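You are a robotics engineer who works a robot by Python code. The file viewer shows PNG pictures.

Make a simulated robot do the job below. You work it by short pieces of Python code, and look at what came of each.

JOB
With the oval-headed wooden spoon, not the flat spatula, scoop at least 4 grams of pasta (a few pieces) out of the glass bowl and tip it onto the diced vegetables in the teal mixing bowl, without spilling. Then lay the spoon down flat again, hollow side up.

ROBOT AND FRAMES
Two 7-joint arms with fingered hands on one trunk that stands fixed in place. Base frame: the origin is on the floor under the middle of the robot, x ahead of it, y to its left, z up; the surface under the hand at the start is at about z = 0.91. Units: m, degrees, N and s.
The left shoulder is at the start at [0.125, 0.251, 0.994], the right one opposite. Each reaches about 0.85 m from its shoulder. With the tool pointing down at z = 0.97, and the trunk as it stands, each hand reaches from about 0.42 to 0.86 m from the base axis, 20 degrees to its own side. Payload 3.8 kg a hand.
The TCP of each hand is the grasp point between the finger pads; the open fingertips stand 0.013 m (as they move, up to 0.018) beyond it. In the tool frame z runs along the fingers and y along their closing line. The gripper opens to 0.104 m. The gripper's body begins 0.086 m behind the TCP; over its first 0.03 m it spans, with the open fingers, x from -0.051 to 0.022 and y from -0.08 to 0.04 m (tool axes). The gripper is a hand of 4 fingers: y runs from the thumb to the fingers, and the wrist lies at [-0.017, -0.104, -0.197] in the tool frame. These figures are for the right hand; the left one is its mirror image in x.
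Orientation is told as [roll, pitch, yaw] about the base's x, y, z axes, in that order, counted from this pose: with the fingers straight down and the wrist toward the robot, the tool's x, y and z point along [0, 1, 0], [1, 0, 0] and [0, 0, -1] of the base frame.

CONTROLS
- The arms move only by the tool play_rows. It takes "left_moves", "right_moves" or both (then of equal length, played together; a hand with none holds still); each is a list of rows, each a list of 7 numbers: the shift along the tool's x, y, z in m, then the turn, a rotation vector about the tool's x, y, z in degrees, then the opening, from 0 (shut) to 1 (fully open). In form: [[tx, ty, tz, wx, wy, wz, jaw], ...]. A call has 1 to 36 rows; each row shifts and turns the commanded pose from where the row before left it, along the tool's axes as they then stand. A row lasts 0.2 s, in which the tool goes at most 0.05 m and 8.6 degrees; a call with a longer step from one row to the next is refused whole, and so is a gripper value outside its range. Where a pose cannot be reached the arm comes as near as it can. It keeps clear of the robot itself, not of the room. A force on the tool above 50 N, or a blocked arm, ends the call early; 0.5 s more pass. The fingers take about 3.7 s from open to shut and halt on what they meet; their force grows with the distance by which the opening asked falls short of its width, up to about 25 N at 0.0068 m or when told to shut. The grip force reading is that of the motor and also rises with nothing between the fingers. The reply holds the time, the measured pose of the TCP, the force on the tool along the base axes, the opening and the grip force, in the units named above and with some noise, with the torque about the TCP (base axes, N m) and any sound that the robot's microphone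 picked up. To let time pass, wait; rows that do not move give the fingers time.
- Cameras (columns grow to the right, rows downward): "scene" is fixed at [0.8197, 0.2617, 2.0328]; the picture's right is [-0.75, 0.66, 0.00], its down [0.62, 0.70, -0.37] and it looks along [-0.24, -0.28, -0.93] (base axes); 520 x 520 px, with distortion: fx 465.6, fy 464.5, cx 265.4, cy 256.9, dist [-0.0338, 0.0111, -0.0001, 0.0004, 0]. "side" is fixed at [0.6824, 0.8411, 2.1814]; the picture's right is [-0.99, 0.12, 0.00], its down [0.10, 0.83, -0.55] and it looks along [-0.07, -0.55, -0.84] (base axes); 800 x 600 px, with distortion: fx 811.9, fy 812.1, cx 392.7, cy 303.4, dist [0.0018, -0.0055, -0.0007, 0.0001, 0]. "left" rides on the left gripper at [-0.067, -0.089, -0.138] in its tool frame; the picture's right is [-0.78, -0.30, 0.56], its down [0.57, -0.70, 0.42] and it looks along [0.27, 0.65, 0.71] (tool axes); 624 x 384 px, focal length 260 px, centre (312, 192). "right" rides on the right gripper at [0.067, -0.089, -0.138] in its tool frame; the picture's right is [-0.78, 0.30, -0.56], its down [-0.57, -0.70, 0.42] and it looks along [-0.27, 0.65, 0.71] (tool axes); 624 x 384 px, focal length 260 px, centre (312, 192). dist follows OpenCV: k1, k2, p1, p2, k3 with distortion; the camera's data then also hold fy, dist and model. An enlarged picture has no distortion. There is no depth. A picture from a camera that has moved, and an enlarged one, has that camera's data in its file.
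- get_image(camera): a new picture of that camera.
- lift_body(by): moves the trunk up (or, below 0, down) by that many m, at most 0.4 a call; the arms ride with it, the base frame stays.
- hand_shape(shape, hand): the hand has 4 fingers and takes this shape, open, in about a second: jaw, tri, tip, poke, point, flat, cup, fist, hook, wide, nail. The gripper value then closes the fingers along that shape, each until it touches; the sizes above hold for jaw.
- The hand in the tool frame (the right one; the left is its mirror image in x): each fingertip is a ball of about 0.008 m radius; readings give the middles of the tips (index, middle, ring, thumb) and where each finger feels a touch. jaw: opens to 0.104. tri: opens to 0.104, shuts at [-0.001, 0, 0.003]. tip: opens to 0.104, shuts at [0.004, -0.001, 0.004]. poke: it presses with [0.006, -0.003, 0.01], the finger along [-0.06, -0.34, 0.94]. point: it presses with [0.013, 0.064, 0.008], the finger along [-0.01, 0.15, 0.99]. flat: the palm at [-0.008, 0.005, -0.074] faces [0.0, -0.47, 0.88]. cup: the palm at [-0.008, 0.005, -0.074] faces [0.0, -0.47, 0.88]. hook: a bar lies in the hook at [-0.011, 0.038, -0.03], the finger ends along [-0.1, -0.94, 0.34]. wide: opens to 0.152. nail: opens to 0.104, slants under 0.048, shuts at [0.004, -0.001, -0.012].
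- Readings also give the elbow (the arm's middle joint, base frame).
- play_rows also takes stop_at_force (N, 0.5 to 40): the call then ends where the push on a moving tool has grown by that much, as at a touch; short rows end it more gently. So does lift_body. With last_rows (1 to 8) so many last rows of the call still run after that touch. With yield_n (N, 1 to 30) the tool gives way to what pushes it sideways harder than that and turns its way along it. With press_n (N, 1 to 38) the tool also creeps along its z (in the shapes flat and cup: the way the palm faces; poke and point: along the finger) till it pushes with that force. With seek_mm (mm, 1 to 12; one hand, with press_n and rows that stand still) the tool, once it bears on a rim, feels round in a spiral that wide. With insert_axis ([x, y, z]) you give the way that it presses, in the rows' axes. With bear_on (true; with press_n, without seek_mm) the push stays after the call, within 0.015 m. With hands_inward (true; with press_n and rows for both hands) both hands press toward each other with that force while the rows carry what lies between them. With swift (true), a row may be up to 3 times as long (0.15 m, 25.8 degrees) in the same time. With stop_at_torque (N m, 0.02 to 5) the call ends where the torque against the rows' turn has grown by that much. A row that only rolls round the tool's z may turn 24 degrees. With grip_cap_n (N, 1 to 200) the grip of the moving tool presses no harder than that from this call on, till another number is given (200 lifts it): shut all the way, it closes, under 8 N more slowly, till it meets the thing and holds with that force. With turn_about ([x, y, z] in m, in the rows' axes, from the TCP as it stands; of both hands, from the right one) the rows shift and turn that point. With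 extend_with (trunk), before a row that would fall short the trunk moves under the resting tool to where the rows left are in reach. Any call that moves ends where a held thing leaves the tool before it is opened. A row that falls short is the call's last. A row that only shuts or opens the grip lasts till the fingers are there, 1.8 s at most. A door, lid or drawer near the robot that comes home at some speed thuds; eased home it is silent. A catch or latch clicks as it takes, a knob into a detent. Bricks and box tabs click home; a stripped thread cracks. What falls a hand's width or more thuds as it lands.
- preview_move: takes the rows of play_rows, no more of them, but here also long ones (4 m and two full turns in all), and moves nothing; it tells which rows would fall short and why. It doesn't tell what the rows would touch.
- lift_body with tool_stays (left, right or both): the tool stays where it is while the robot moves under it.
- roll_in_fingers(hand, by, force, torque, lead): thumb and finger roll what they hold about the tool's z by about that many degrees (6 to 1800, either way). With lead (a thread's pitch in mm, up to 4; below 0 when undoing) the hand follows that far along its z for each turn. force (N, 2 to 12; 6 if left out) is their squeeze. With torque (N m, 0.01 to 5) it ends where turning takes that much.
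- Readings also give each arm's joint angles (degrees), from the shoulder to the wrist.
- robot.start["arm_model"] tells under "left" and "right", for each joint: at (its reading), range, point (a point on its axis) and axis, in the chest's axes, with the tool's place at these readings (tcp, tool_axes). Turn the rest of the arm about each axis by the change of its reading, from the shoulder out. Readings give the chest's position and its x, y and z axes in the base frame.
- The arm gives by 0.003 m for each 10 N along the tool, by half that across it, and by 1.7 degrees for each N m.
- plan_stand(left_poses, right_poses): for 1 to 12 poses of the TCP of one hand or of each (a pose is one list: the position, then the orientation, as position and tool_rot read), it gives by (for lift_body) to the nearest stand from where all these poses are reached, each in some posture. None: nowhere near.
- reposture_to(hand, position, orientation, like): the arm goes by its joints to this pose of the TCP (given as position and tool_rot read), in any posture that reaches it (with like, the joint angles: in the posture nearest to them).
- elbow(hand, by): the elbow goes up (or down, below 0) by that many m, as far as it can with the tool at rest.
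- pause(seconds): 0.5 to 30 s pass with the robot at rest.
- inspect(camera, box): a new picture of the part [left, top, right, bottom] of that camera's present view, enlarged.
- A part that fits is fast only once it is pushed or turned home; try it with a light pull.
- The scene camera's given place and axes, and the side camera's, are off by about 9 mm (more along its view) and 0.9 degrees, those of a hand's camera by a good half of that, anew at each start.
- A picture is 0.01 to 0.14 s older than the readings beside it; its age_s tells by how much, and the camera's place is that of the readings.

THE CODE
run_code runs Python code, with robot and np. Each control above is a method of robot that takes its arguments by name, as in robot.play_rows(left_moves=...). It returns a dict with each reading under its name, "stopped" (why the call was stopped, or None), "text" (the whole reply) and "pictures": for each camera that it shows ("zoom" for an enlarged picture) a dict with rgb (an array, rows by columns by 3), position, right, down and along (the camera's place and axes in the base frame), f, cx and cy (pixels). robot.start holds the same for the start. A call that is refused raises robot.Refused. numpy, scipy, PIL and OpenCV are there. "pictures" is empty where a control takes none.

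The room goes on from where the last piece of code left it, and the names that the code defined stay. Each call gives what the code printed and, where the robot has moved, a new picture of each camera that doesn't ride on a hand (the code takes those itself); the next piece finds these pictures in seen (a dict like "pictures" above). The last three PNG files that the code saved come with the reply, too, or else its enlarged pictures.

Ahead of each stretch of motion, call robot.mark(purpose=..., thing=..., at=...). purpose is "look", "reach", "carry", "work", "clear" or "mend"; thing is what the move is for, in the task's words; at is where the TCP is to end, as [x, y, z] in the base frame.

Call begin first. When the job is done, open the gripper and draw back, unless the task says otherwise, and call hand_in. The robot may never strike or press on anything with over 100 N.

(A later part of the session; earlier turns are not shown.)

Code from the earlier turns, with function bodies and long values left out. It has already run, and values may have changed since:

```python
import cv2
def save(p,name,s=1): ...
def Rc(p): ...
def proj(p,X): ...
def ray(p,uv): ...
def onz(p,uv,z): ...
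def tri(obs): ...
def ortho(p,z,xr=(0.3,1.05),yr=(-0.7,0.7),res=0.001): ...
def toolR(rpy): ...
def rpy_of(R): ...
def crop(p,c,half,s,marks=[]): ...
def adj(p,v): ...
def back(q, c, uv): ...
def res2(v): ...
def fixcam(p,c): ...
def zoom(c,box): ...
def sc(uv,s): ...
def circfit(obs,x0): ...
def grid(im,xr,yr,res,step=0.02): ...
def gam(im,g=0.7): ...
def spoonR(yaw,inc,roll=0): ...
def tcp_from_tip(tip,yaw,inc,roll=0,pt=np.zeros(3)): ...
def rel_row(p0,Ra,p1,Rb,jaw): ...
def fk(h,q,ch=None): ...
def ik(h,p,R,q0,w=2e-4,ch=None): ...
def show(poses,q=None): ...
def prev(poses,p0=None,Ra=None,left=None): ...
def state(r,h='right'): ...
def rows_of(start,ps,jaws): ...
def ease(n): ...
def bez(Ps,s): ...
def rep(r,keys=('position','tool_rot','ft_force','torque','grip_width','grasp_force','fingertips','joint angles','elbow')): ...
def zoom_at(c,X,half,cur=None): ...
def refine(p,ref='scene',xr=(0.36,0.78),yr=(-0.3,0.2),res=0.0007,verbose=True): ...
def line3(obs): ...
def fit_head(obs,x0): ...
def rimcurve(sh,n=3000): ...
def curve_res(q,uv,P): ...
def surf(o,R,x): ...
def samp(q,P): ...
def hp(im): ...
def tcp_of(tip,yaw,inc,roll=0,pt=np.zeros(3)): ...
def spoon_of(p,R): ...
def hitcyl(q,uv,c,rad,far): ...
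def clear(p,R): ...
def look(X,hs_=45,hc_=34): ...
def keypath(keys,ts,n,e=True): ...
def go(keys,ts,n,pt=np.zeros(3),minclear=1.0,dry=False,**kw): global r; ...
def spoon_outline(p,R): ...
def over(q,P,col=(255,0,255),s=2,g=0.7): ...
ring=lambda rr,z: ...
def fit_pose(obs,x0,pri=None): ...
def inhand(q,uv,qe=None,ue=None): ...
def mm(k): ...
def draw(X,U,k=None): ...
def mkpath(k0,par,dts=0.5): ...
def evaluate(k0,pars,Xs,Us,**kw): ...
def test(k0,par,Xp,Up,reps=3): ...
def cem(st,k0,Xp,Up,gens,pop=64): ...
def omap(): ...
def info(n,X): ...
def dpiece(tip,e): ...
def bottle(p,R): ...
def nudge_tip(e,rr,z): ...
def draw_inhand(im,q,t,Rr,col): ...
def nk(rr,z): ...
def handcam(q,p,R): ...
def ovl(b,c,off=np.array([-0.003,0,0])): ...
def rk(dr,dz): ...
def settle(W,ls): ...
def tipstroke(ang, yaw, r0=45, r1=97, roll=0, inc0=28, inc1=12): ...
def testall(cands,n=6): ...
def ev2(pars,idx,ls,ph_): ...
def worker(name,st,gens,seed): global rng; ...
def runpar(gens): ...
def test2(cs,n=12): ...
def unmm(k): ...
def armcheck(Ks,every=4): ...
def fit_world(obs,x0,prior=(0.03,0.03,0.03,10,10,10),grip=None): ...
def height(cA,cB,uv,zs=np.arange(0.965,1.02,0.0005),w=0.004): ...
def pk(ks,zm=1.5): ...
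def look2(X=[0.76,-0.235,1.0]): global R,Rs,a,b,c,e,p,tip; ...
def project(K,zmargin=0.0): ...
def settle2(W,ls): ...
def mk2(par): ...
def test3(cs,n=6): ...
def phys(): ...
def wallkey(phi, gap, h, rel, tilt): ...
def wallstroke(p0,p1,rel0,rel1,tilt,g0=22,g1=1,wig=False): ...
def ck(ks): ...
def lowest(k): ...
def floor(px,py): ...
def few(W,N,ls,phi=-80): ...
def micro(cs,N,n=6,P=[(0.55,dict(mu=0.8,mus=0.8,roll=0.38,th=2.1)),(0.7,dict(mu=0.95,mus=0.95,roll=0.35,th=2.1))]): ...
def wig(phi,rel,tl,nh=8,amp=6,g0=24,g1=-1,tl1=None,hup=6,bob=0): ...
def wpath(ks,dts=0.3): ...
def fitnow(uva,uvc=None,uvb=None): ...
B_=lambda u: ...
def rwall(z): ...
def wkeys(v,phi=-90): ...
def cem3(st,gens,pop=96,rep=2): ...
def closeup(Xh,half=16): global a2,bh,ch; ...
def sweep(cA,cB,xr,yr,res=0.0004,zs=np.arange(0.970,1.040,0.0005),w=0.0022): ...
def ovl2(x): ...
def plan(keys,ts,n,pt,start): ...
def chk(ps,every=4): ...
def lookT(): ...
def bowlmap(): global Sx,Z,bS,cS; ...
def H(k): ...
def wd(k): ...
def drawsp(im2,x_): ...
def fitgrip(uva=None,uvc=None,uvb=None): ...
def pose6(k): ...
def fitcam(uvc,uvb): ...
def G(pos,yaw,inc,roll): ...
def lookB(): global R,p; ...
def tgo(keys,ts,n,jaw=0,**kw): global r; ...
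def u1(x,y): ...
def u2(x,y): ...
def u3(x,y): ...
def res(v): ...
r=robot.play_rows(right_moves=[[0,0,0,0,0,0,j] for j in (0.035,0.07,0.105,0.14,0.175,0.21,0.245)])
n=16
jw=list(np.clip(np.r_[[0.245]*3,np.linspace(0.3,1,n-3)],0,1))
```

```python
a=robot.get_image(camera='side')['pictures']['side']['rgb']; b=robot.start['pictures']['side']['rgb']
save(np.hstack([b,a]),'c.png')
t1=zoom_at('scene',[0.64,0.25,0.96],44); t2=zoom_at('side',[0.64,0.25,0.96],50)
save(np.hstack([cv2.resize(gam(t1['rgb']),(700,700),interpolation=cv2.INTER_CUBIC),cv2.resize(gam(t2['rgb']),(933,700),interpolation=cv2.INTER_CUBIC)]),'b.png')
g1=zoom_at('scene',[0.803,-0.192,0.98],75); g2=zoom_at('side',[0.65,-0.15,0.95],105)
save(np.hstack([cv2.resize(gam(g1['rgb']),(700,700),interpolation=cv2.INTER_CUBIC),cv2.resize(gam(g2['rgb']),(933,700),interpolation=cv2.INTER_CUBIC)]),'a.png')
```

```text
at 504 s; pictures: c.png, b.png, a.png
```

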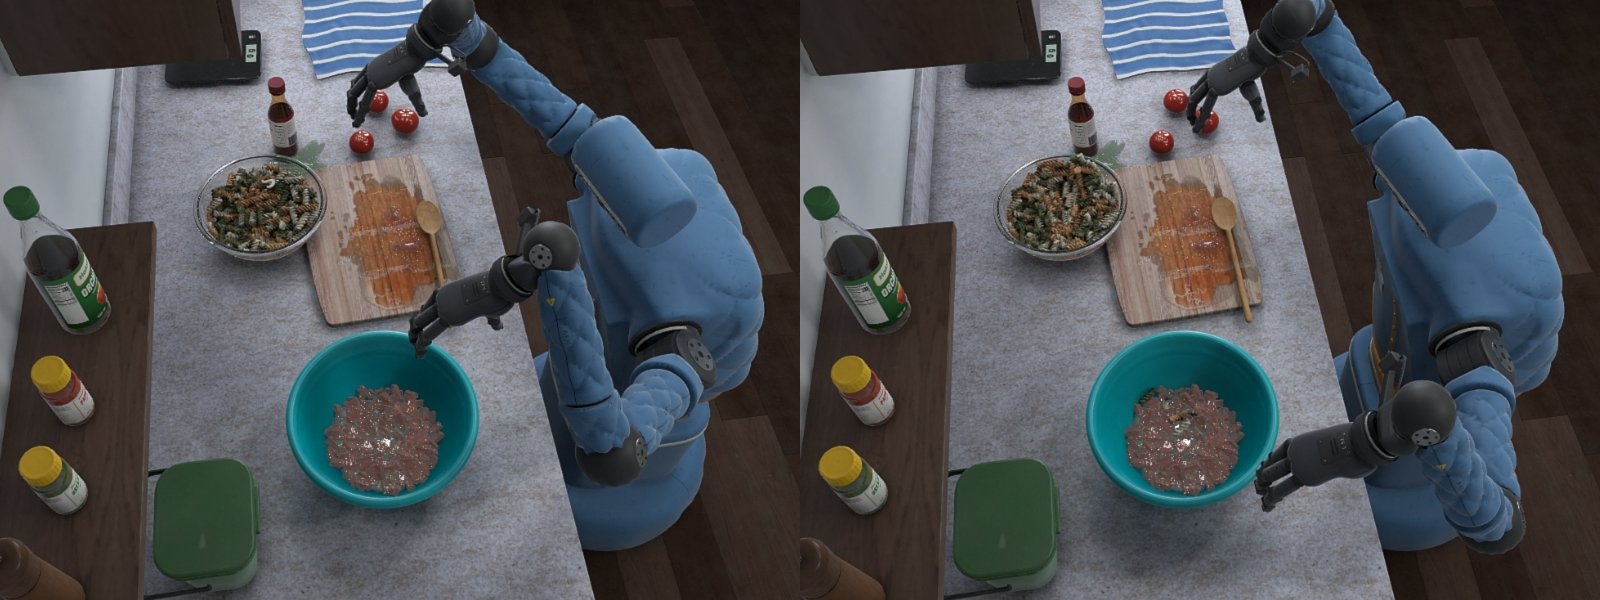

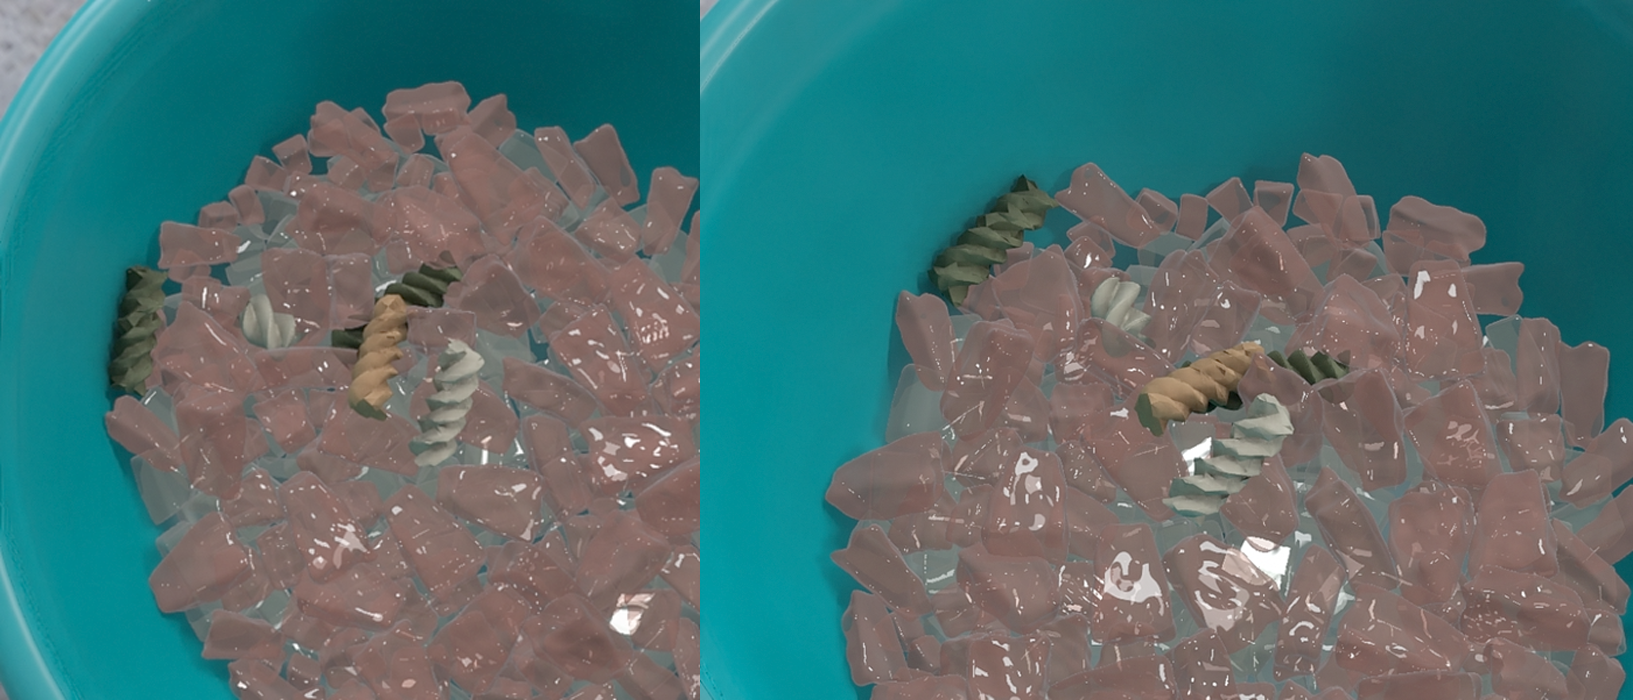

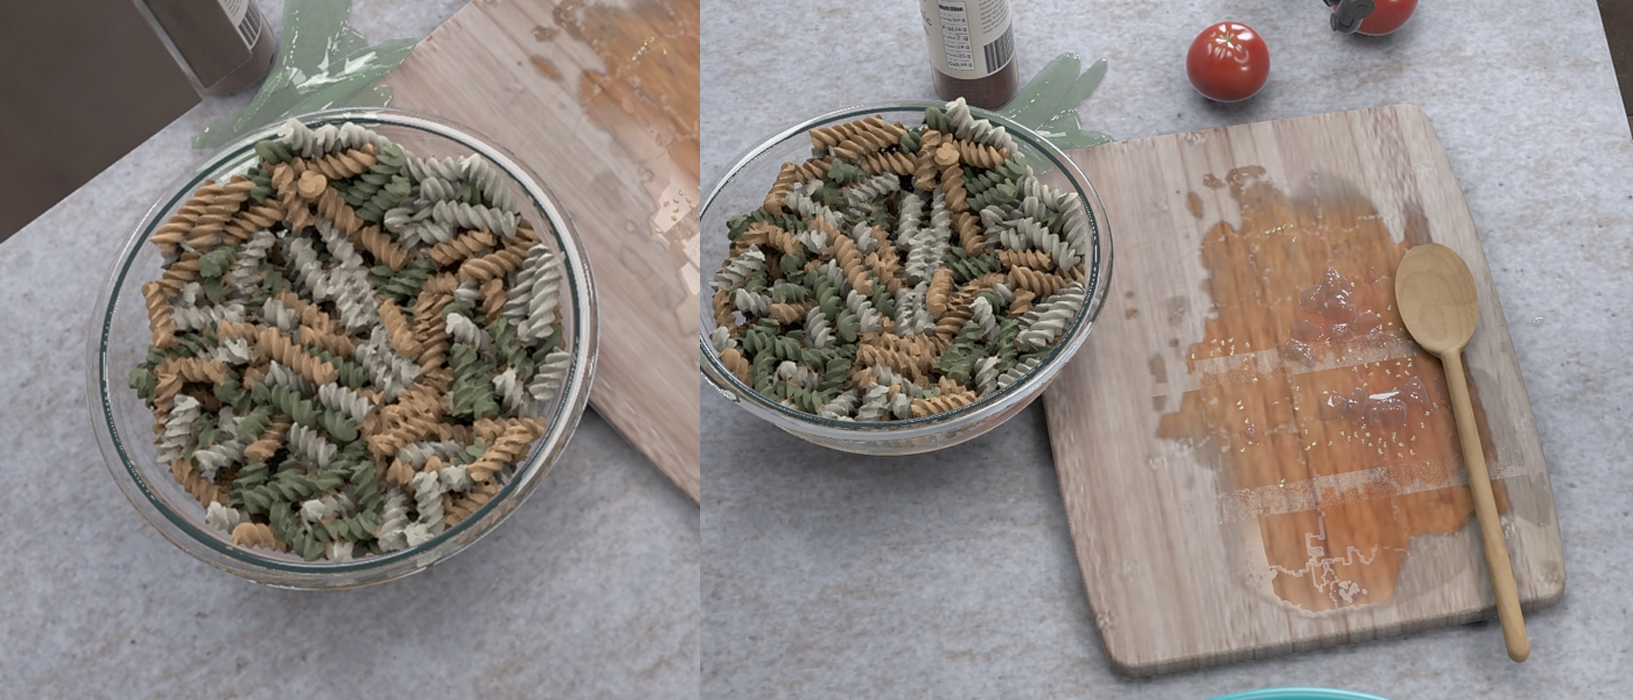

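Request:
hand_in()

```text
Handed in.
```

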